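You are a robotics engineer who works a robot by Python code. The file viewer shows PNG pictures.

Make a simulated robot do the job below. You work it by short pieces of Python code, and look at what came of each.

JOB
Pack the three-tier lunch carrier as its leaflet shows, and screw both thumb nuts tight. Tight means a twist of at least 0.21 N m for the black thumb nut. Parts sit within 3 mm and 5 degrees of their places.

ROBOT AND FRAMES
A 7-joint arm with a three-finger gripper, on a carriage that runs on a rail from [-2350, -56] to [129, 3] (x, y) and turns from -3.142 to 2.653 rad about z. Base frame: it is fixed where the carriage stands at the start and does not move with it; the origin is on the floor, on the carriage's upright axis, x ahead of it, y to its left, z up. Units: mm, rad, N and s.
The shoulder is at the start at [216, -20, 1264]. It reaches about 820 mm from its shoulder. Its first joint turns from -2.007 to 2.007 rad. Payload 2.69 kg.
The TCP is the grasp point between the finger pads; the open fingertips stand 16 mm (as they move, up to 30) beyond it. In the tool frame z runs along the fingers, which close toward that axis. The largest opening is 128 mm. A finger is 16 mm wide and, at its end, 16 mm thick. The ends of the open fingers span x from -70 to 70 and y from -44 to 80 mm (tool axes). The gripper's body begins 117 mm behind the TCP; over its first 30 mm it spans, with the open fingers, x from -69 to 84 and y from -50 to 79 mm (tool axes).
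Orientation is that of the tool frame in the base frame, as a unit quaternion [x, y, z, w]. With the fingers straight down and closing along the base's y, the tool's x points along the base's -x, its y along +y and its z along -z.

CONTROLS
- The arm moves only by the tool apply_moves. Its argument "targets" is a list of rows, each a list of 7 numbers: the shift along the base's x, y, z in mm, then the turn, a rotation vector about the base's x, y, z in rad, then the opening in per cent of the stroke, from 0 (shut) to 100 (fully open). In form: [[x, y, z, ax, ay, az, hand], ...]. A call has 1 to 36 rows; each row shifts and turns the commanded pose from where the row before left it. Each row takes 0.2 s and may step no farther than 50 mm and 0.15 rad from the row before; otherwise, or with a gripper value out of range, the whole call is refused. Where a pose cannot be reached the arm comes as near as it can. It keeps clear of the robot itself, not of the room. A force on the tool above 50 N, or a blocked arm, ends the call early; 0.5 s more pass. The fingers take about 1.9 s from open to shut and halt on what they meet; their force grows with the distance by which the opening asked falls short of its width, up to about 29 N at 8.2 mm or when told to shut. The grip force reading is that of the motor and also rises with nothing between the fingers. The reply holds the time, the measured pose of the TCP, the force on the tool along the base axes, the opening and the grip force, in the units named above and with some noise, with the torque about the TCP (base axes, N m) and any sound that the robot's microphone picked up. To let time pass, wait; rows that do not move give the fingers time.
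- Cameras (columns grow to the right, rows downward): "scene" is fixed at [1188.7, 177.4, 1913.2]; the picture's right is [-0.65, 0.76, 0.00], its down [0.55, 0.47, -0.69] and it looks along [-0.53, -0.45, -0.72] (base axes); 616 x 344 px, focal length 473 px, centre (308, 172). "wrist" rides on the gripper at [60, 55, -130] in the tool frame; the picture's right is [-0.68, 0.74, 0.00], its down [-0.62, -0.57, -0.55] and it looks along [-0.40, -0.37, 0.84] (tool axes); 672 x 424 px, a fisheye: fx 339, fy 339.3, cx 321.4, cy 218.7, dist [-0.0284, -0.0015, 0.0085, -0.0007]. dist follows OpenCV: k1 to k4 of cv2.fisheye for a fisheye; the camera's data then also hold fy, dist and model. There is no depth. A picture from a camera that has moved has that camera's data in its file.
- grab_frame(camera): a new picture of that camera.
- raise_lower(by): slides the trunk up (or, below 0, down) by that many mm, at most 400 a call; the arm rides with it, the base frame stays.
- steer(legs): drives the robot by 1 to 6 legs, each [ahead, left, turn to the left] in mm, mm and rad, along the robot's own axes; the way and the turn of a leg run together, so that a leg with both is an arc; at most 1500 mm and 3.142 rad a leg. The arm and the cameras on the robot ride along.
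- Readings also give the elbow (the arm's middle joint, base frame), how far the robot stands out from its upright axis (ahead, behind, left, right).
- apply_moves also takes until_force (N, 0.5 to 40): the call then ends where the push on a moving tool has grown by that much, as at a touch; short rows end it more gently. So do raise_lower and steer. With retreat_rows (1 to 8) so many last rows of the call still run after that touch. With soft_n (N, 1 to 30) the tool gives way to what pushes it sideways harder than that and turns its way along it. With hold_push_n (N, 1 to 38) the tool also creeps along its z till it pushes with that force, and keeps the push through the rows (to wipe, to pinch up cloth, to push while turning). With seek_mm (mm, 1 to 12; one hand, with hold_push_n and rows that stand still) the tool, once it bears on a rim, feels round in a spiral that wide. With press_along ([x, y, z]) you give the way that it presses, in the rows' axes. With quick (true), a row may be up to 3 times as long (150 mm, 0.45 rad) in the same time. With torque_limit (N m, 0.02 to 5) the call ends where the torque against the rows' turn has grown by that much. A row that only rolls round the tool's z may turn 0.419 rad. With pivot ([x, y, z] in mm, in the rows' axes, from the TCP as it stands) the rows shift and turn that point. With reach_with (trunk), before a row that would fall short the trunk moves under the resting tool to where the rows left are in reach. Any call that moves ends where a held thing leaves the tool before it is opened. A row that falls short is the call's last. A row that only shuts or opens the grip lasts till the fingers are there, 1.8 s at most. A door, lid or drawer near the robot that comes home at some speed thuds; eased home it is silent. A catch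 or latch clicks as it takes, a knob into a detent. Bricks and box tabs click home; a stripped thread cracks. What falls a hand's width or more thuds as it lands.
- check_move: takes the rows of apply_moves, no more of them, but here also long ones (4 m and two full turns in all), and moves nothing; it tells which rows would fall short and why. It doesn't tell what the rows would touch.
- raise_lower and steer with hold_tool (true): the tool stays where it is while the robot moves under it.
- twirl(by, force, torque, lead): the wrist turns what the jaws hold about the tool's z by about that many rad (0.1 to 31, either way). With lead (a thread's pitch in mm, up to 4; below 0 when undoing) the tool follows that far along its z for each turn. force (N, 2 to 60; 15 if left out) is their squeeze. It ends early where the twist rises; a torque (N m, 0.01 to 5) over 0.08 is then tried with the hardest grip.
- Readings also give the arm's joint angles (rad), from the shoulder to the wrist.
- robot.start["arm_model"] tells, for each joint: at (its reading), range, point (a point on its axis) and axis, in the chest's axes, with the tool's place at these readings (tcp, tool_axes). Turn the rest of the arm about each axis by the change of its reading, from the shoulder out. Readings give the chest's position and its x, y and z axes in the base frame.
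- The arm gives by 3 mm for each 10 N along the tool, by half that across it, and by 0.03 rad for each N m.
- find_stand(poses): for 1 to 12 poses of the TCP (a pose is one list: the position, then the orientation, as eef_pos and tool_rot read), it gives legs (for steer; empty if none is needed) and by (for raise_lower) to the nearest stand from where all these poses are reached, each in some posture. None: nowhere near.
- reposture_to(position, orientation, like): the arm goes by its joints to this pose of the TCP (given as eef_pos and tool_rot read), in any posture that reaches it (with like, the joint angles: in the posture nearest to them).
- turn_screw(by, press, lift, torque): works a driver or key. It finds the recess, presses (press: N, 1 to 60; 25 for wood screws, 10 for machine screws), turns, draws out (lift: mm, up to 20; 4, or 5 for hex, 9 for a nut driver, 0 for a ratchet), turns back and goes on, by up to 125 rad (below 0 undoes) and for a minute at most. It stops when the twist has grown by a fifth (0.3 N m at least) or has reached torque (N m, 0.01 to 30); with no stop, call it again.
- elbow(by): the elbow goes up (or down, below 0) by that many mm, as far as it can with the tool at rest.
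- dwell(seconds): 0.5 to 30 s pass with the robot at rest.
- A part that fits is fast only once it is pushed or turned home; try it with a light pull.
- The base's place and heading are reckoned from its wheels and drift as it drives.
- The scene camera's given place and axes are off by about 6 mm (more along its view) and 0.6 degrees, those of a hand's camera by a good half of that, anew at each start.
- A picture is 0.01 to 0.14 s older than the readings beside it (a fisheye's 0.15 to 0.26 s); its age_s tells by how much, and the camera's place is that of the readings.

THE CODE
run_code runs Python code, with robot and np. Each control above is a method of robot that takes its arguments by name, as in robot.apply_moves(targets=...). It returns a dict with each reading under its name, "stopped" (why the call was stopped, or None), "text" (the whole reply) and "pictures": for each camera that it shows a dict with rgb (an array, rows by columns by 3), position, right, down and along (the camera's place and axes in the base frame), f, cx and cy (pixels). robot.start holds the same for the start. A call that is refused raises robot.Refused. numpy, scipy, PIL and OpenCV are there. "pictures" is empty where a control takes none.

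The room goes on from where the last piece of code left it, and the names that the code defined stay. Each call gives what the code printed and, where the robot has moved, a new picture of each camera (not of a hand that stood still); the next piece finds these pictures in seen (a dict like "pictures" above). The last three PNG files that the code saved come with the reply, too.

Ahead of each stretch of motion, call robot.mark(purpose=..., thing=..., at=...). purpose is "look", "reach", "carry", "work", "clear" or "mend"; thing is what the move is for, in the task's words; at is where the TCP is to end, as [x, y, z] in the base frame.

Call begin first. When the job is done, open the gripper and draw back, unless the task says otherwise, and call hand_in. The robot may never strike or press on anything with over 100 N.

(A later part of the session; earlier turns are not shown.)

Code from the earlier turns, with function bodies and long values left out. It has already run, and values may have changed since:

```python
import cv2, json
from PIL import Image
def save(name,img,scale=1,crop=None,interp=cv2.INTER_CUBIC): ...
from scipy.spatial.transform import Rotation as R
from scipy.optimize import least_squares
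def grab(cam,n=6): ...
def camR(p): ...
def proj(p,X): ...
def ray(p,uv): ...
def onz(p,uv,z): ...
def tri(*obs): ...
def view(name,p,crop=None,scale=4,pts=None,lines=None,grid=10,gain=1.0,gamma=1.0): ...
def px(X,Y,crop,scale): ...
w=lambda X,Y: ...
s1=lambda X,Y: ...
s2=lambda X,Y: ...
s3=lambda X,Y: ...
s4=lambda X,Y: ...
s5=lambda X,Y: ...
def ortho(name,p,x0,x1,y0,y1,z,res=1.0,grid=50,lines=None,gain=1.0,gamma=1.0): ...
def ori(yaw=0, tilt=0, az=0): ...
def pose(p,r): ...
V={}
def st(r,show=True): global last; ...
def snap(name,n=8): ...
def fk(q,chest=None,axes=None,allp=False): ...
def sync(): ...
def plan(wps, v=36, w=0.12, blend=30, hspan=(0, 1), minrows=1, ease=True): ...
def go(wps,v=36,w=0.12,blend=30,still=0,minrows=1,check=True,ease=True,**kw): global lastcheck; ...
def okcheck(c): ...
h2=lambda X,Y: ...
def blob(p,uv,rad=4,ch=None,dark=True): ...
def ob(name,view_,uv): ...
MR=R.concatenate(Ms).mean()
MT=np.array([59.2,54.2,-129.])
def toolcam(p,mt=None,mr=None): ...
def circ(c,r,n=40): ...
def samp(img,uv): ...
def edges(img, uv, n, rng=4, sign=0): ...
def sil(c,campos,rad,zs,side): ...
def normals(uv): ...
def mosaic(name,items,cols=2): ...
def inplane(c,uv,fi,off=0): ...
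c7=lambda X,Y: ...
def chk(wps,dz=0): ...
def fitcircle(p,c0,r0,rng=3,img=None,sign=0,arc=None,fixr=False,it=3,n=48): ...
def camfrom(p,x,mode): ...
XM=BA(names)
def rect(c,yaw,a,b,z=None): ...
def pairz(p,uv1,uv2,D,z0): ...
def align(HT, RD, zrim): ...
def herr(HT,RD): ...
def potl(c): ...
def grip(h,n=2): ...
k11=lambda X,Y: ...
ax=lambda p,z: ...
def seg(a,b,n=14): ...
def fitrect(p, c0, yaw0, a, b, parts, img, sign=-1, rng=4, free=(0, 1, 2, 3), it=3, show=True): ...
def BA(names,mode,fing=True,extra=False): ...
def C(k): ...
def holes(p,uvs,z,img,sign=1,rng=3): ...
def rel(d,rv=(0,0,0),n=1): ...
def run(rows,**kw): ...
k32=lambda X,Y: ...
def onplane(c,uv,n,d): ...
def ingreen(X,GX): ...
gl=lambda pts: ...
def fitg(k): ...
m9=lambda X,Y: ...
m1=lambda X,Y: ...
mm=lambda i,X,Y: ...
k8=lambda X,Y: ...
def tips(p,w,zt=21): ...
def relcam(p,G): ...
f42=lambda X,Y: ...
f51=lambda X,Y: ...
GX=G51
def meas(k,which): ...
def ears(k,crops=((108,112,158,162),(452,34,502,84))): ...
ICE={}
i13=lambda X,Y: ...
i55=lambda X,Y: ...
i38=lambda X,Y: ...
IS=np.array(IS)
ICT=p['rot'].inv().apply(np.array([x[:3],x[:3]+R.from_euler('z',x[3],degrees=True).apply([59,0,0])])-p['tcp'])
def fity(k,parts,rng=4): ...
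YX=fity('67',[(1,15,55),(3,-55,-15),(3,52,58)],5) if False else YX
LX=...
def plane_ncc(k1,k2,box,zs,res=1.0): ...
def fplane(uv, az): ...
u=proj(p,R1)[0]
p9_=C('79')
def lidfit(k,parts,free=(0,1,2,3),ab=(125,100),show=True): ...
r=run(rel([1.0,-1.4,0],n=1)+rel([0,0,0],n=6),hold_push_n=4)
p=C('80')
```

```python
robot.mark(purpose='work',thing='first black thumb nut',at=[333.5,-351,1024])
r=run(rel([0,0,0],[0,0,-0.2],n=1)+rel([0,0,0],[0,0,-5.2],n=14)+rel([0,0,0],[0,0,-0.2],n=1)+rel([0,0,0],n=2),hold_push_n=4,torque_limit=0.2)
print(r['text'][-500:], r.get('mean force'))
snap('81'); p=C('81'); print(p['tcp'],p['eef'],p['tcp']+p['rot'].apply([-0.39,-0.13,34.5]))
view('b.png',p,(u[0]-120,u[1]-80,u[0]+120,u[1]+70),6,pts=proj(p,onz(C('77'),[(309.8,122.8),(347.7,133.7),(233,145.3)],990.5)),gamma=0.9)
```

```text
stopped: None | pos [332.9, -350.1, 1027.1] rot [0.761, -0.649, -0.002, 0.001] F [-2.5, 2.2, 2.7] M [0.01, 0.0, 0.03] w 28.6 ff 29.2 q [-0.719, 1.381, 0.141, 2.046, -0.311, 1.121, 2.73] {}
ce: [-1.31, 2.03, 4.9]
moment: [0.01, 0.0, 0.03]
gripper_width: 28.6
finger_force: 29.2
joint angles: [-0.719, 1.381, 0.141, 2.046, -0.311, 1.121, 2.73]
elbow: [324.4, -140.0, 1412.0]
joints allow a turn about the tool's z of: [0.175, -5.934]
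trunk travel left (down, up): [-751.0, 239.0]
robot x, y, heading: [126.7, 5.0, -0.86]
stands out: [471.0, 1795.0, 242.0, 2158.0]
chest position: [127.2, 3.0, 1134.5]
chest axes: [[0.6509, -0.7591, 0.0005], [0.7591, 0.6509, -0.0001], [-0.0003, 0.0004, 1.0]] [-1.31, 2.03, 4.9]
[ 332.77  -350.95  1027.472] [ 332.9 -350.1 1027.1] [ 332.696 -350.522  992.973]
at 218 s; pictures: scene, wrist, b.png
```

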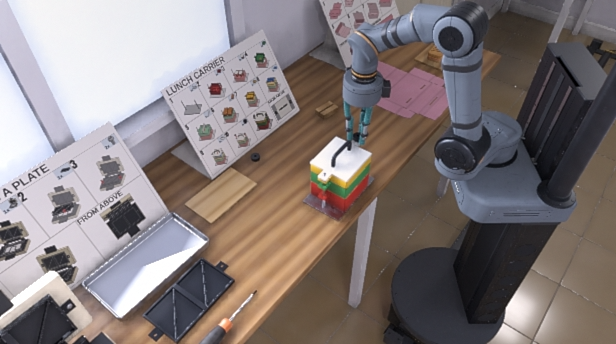

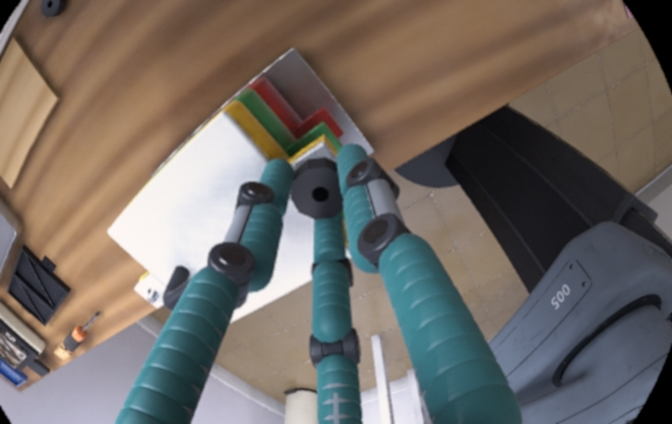

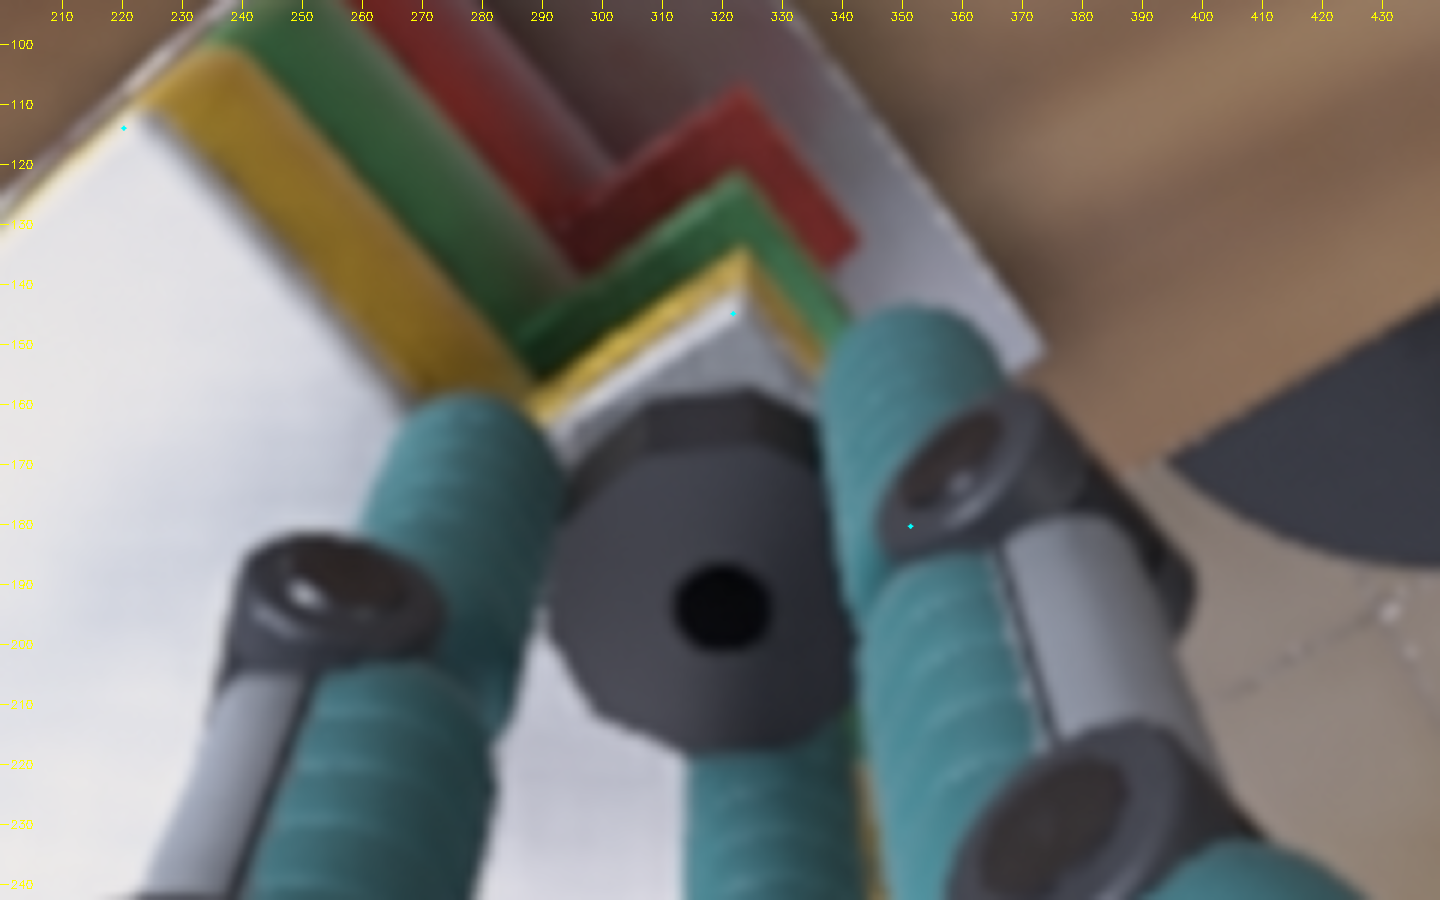

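```python
r=run(rel([-0.2,0.3,2.2],n=3)+rel([0,0,0],n=3))
print(r.get('mean force'))
snap('82'); p=C('82'); print(p['tcp'],p['eef'])
view('b.png',p,(u[0]-120,u[1]-80,u[0]+120,u[1]+70),6,pts=proj(p,onz(C('77'),[(309.8,122.8),(347.7,133.7),(233,145.3)],990.5)),gamma=0.9)
```

```text
stopped: None | pos [332.9, -350.1, 1027.1] rot [0.761, -0.648, -0.002, 0.002] F [-2.1, 1.7, -2.5] M [-0.06, 0.02, -0.02] w 28.6 ff 28.6 q [-0.719, 1.381, 0.14, 2.047, -0.309, 1.121, 2.726] {}
[-2.11, 2.04, -3.19]
[ 332.762 -350.959 1027.457] [ 332.9 -350.1 1027.1]
at 219 s; pictures: scene, wrist, b.png
```

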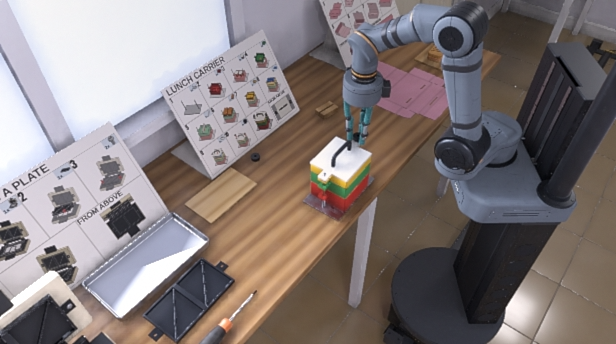

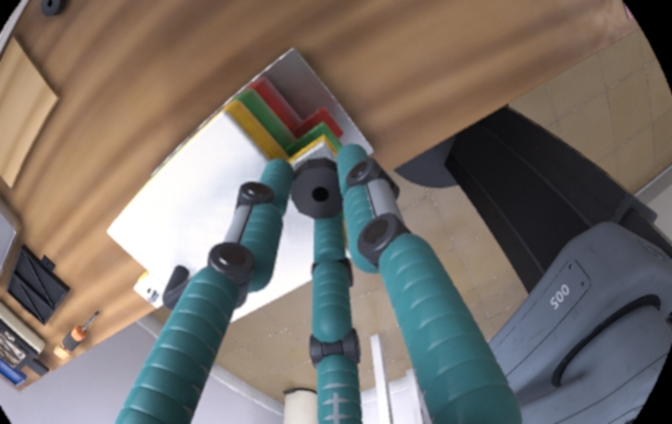

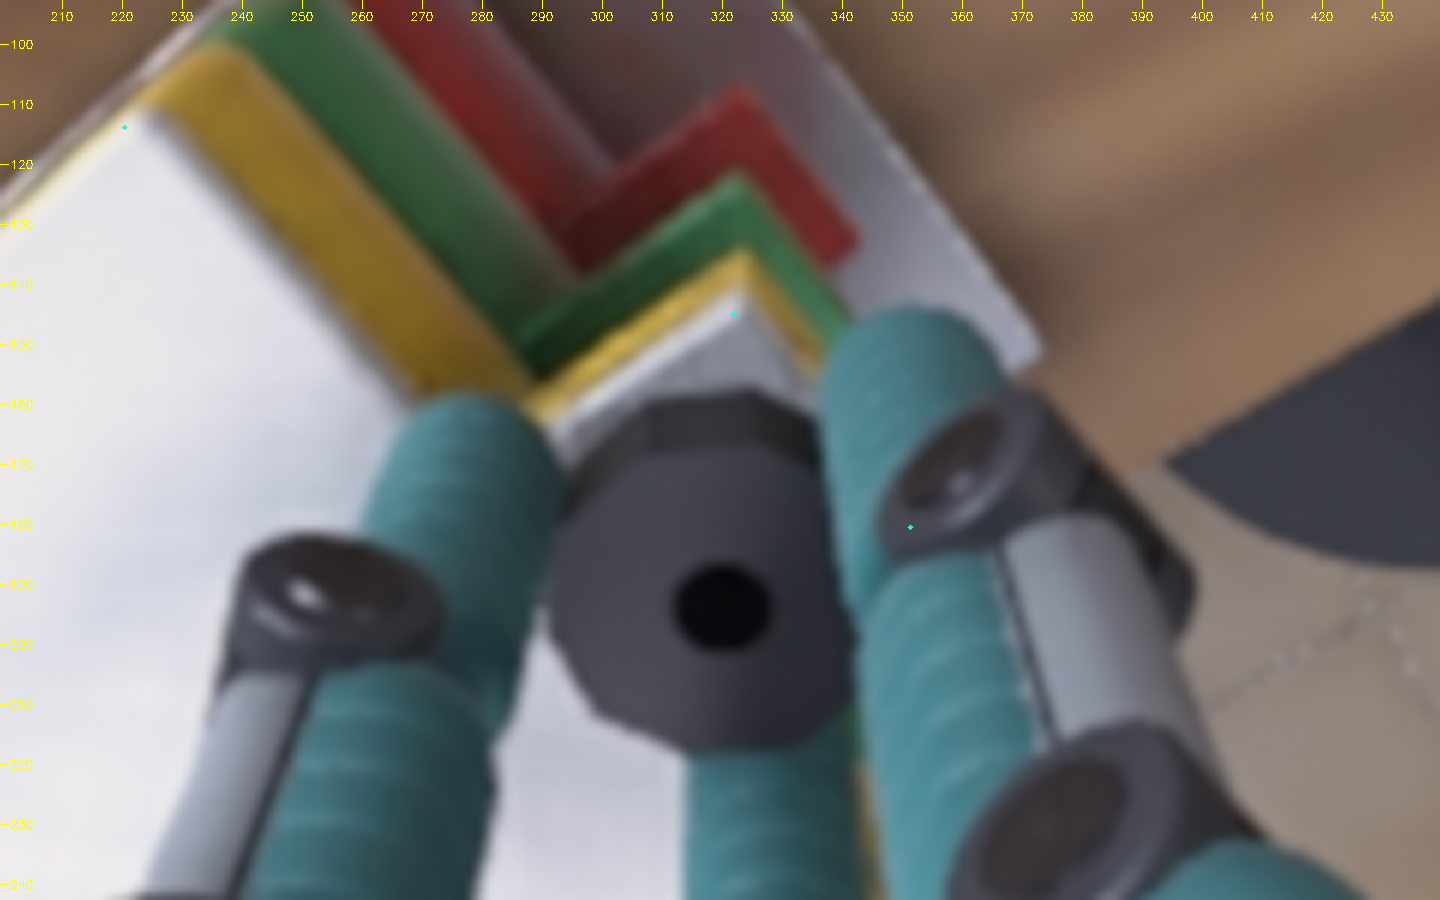

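```python
SB=grab('scene',8)
r=st(robot.twirl(by=28,force=15,torque=0.3,lead=1.25)); print(r['text'])
snap('83'); p=C('83'); print(p['tcp'],p['eef'])
view('b.png',p,None,2,pts=proj(p,onz(C('77'),[(309.8,122.8),(347.7,133.7),(233,145.3)],990.5)),grid=50)
```

```text
stopped: the twist at the wrist rose to the torque asked for | pos [333.2, -351.0, 1022.9] rot [0.844, 0.537, 0.0, -0.005] F [0.3, -0.5, -0.3] M [-0.01, 0.0, 0.0] w 65.0 ff 0.1 q [-0.209, 0.717, -0.066, 2.318, -0.288, 1.052, 0.36] {}
time_s: 287.1
eef_pos: [333.2, -351.0, 1022.9]
tool_rot: [0.844, 0.537, 0.0, -0.005]
contact_force: [0.3, -0.5, -0.3]
mean force: [0.39, 0.42, 0.0]
moment: [-0.01, 0.0, 0.0]
gripper_width: 65.0
finger_force: 0.1
joint angles: [-0.209, 0.717, -0.066, 2.318, -0.288, 1.052, 0.36]
elbow: [294.4, -154.6, 1425.2]
trunk travel left (down, up): [-751.0, 239.0]
robot x, y, heading: [126.7, 5.0, -0.86]
stands out: [471.0, 1795.0, 242.0, 2158.0]
chest position: [126.9, 2.9, 1133.3]
chest axes: [[0.6509, -0.7591, 0.0], [0.7591, 0.6509, 0.0], [0.0, 0.0, 1.0]]
fingers rolled: 23.876
strokes: 11
stopped: the twist at the wrist rose to the torque asked for
[ 333.154 -350.96  1023.488] [ 333.2 -351.  1022.9]
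at 287 s; pictures: scene, wrist, b.png
```

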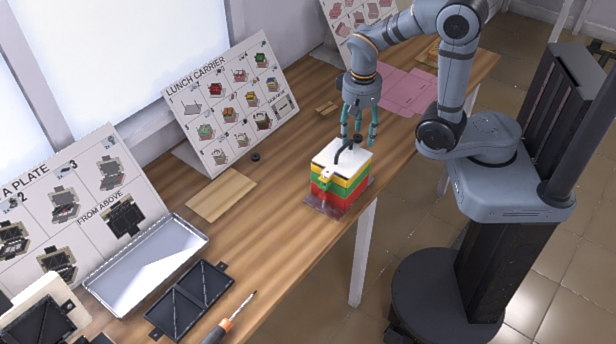

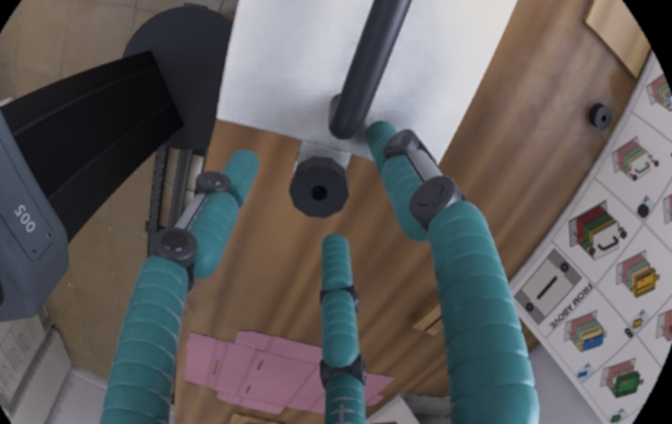

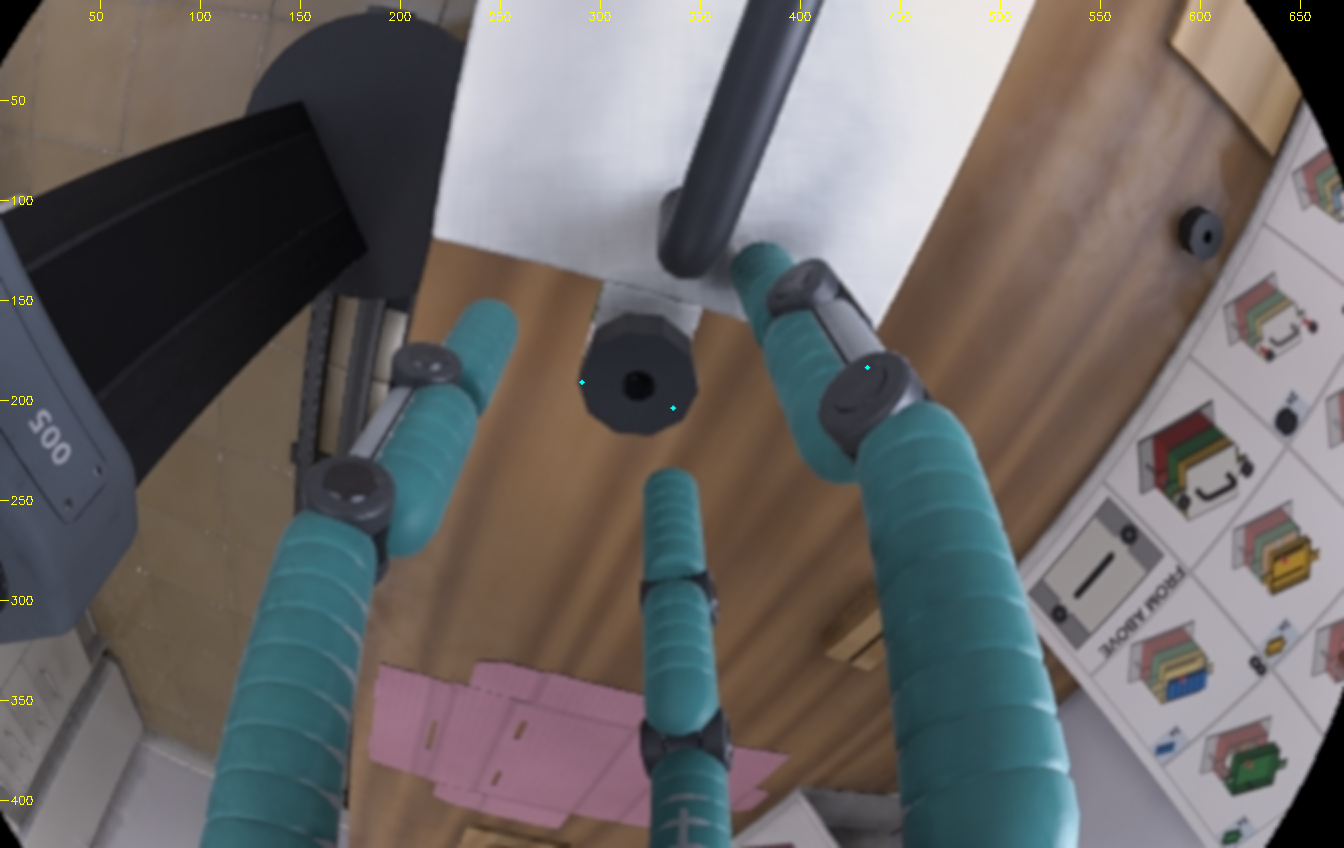

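```python
SA=grab('scene',8)
mosaic('a.png',[(SB,(290,120,390,230),7,dict(grid=10)),(SA,(290,120,390,230),7,dict(grid=10))])
p=C('83'); img=p['rgb'].min(2)
X=onz(p,[(216,118.5),(300,139.5),(350,153),(234,5),(445,150),(512,5)],990.5); print(X)
print(np.degrees(np.arctan2(*(X[3]-X[0])[1::-1])),np.degrees(np.arctan2(*(X[5]-X[4])[1::-1])))
tcm=toolcam(V['83'],MT+XM[:3],R.from_rotvec(XM[3:6])*MR); print(fitcircle(tcm,np.array([0,0,16.7]),3.9))
view('b.png',p,(260,90,410,230),8,gamma=0.6)
```

```text
[[ 344.797 -288.318  990.5  ]
 [ 349.539 -332.971  990.5  ]
 [ 352.698 -359.38   990.5  ]
 [ 402.921 -278.475  990.5  ]
 [ 375.949 -405.097  990.5  ]
 [ 464.431 -399.445  990.5  ]]
9.612073122229761 3.654567611487191
(array([ 0.383, -0.038, 16.7  ]), np.float64(4.0198208455390105), np.float64(0.08961873677440524))
at 287 s; pictures: a.png, b.png
```

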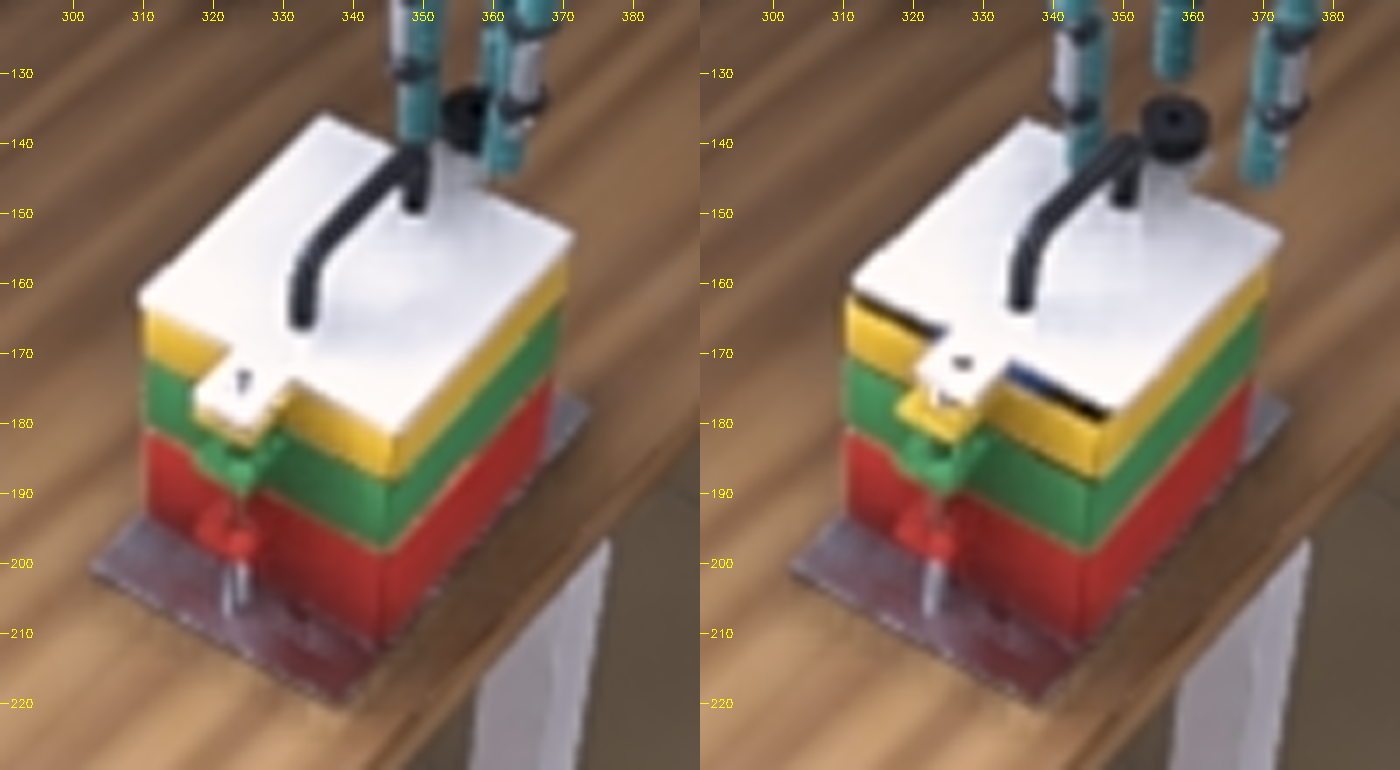

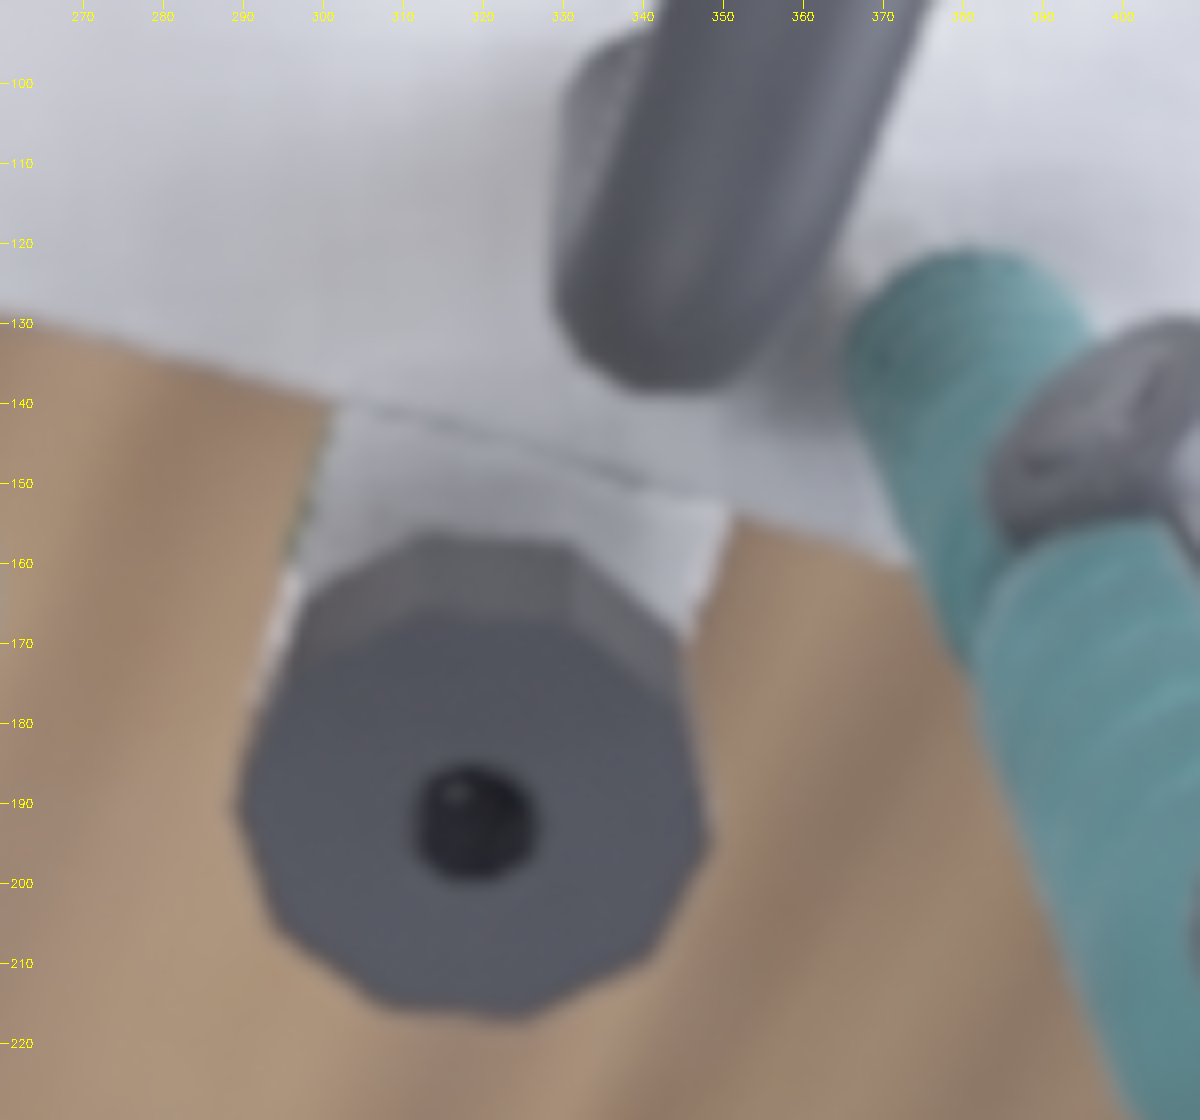

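```python
def fit6(obs,x0,ab,free,rng=5,it=4):
    # obs: list of (cam,img,parts); x: x,y,z,rx,ry,rz(deg),a,b
    x=np.array([*x0,*ab],float); N={0:(1,0),1:(0,1),2:(-1,0),3:(0,-1)}; free=list(free)
    def pts(x,p,parts,out=0):
        Rz=R.from_euler('xyz',x[3:6],degrees=True); L=[]
        for s,t0,t1 in parts:
            t=np.linspace(t0,t1,max(4,int(abs(t1-t0)/3))); n=N[s]
            q=np.c_[np.full(len(t),n[0]*(x[6]/2+out)),t,0*t] if n[0] else np.c_[t,np.full(len(t),n[1]*(x[7]/2+out)),0*t]
            L.append(proj(p,Rz.apply(q)+x[:3]))
        return L
    for i in range(it):
        D=[]
        for p,img,parts in obs:
            L=pts(x,p,parts); n=np.vstack([normals(l) for l in L]); uv=np.vstack(L); n*=np.sign((n*(np.vstack(pts(x,p,parts,.1))-uv)).sum(1))[:,None]
            e,g=edges(img,uv,n,rng if i<2 else 2,-1); D.append((p,parts,e,n,g>0))
        def res(y):
            z=x.copy(); z[free]=y; return np.concatenate([((np.vstack(pts(z,p,parts))-e)*n).sum(1)[ok] for p,parts,e,n,ok in D])
        s=least_squares(res,x[free],loss='soft_l1',f_scale=.3); x[free]=s.x
    print(x,'res',np.median(np.abs(s.fun)).round(2),[d[4].mean().round(2) for d in D]); return x
I=lambda k:(C(k),C(k)['rgb'].min(2))
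x79=fit6([(*I('79'),[(3,-58,-10),(0,-44,-18),(0,18,28),(1,15,58)])],[415,-346,990.5,0,0,3.9],(128,119.5),(0,1,2,5))
x83=fit6([(*I('83'),[(3,-35,45),(2,16,56),(2,-24,-16),(1,-60,-10)])],[415,-344,993,0,-3,5.5],(128,119.5),(0,1,2,3,4,5),rng=8)
x83b=fit6([(*I('83'),[(3,-35,45),(2,16,56),(2,-24,-16),(1,-60,-10)])],[415,-344,993,0,-3,5.5],(128,119.5),(0,1,2,4,5),rng=8)
for x in (x79,x83,x83b): print(R.from_euler('xyz',x[3:6],degrees=True).apply([[-82,0,0],[82,0,0]])+x[:3])
SA=grab('scene',24)
mosaic('a.png',[(SB,(305,150,355,200),14,dict(grid=5,gamma=1.5)),(SA,(305,150,355,200),14,dict(grid=5,gamma=1.5)),(SB,(330,128,380,178),14,dict(grid=5)),(SA,(330,128,380,178),14,dict(grid=5))])
```

```text
[ 416.113 -346.307  990.311    0.       0.       3.868  128.     119.5  ] res 0.14 [np.float64(0.93)]
[ 414.127 -340.302  997.117   -0.315   -6.445    6.181  128.     119.5  ] res 0.08 [np.float64(1.0)]
[ 414.248 -340.444  997.142    0.      -6.323    6.103  128.     119.5  ] res 0.07 [np.float64(1.0)]
[[ 334.3   -351.838  990.311]
 [ 497.927 -340.776  990.311]]
[[ 333.119 -349.075  987.913]
 [ 495.135 -331.528 1006.321]]
[[ 333.209 -349.11   988.112]
 [ 495.288 -331.779 1006.173]]
at 287 s; pictures: a.png
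```

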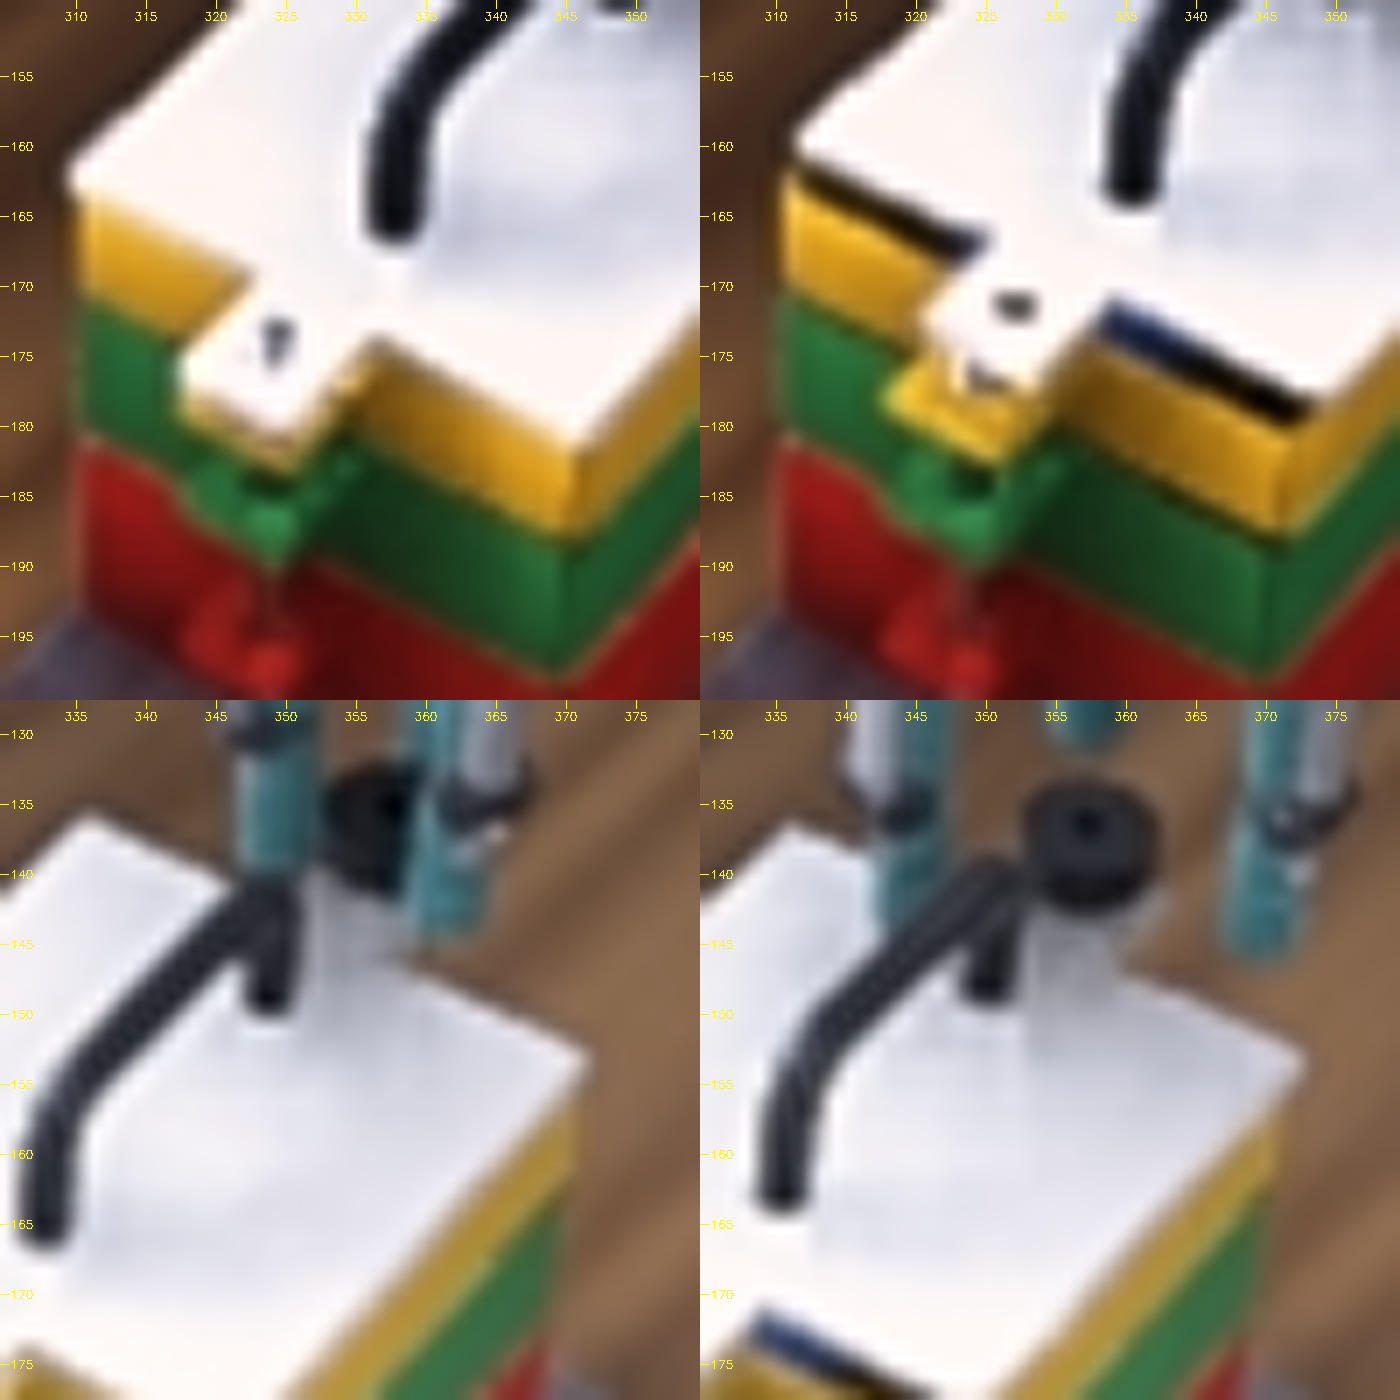

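```python
view('a.png',C('75'),(400,290,590,424),7,grid=10,gamma=0.8)
for k in [str(i) for i in range(60,75)]:
    if k in V: print(k,C(k)['tcp'],V[k]['w'])
print('ICT',ICT,'IS',IS,'ICE',ICE,'YX',YX,'GX',GX)
mosaic('b.png',[(C(k),None,1,dict(grid=100)) for k in ('66','67','68','69','70','71')])
```

```text
60 [ 418.525 -399.426 1008.75 ] 7.6
61 [ 418.283 -401.151  992.831] 7.6
62 [ 418.333 -401.149  992.88 ] 25.8
63 [ 440.577 -500.828  909.575] 93.5
64 [ 438.794 -497.518  885.629] 78.7
65 [ 414.073 -357.621 1022.659] 78.7
66 [ 417.702 -357.911  996.177] 78.7
67 [ 417.758 -357.912  996.174] 86.9
68 [ 170.152 -483.857  933.938] 39.0
69 [ 169.748 -486.049  902.895] 19.7
70 [ 409.588 -312.26  1057.575] 19.7
71 [ 411.824 -339.665 1049.941] 19.7
72 [ 414.398 -340.841 1035.809] 19.2
73 [ 414.403 -340.843 1035.81 ] 35.0
74 [ 414.403 -340.843 1035.81 ] 35.0
ICT [[ 9.682 -7.075 20.595]
 [39.359 43.917 20.656]] IS [[ 396.17  -525.124  868.749]
 [ 435.082 -537.839  868.424]
 [ 420.526 -453.247  867.972]
 [ 459.269 -465.741  868.056]] ICE {'fl': (array([ 382.067, -542.875,  863.545]), [1.81, 1.85, 0.17, 1.43, 0.75]), 'fr': (array([ 434.522, -558.671,  866.961]), [1.71, 0.91, 0.94, 0.72]), 'nr': (array([ 473.582, -448.554,  865.09 ]), [0.21, 0.66, 2.48, 2.16]), 'nl': (array([ 421.479, -432.423,  870.251]), [2.46, 3.82, 3.84, 1.45])} YX [ 416.394 -345.914  982.447    4.105  131.5    121.6  ] GX [ 413.883 -345.271  954.28     3.72   131.5    121.6  ]
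at 287 s; pictures: a.png, b.png
```

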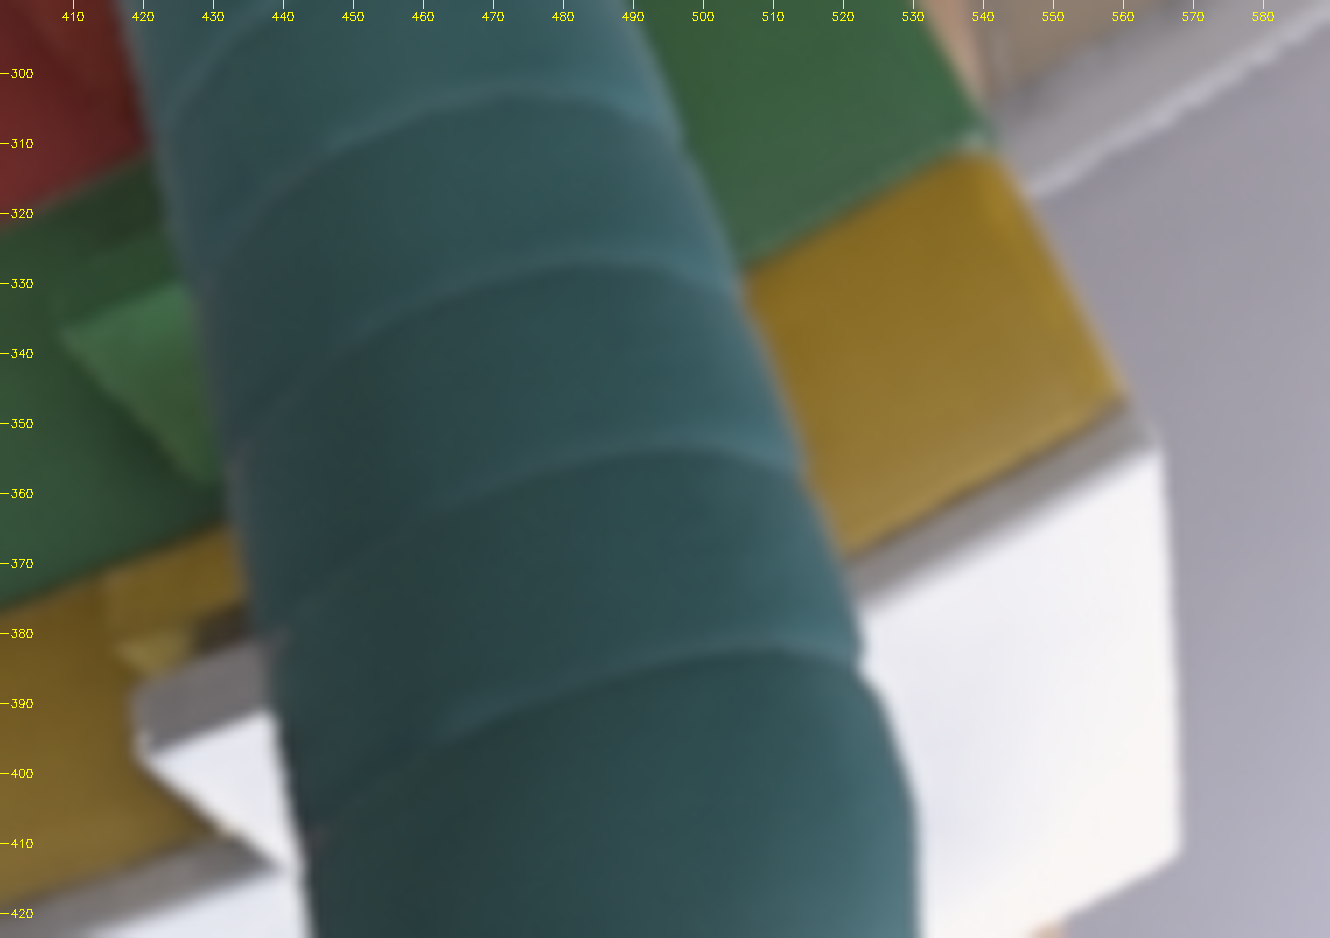

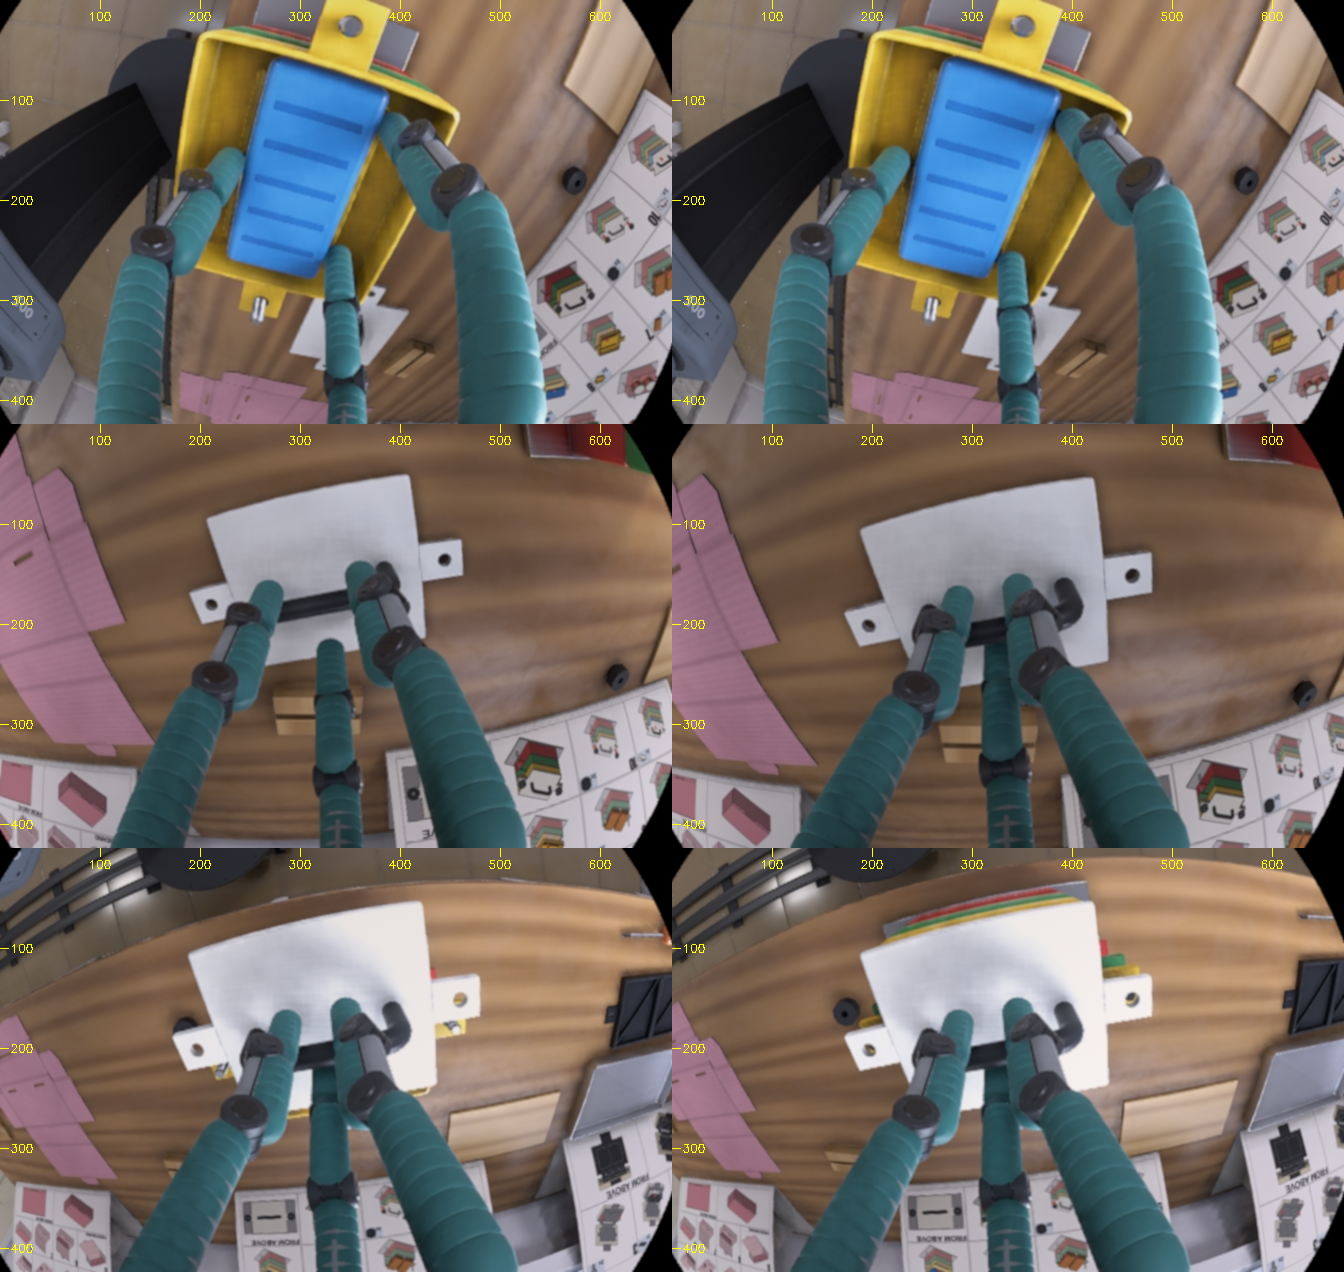

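```python
p=C('75'); Rz=R.from_euler('z',3.9,degrees=True); c0=np.array([415.5,-345.5,0])
def wallimg(p,xl,y0,y1,z0,z1,res=0.125):
    Y,Z=np.meshgrid(np.arange(y0,y1,res),np.arange(z1,z0,-res)); P=Rz.apply(np.c_[np.full(Y.size,xl),Y.ravel(),Z.ravel()])+c0
    uv=proj(p,P).reshape(Y.shape+(2,)).astype(np.float32)
    im=cv2.remap(p['rgb'].astype(np.float32),uv[...,0],uv[...,1],cv2.INTER_CUBIC); im=np.ascontiguousarray((255*np.clip(im/255*1.3,0,1)**0.8).astype(np.uint8))
    for z in range(int(z0)//5*5+5,int(z1),5):
        v=int((z1-z)/res); cv2.line(im,(0,v),(12,v),(255,0,255),1); cv2.putText(im,str(z),(14,v+4),0,0.4,(255,0,255),1)
    return im
a=wallimg(p,-64,-45,70,905,1000); b=wallimg(p,-95,-25,10,905,1000)
Image.fromarray(np.hstack([a,b])).save('a.png')
a=wallimg(C('79'),-64,-70,-20,905,1000); b=wallimg(C('79'),-95,-25,25,905,1000); c=wallimg(C('82'),-64,-70,-10,905,1000)
Image.fromarray(np.hstack([a,b,c])).save('b.png')
view('c.png',C('67'),(170,0,470,330),4,grid=20)
```

```text
at 287 s; pictures: a.png, b.png, c.png
```

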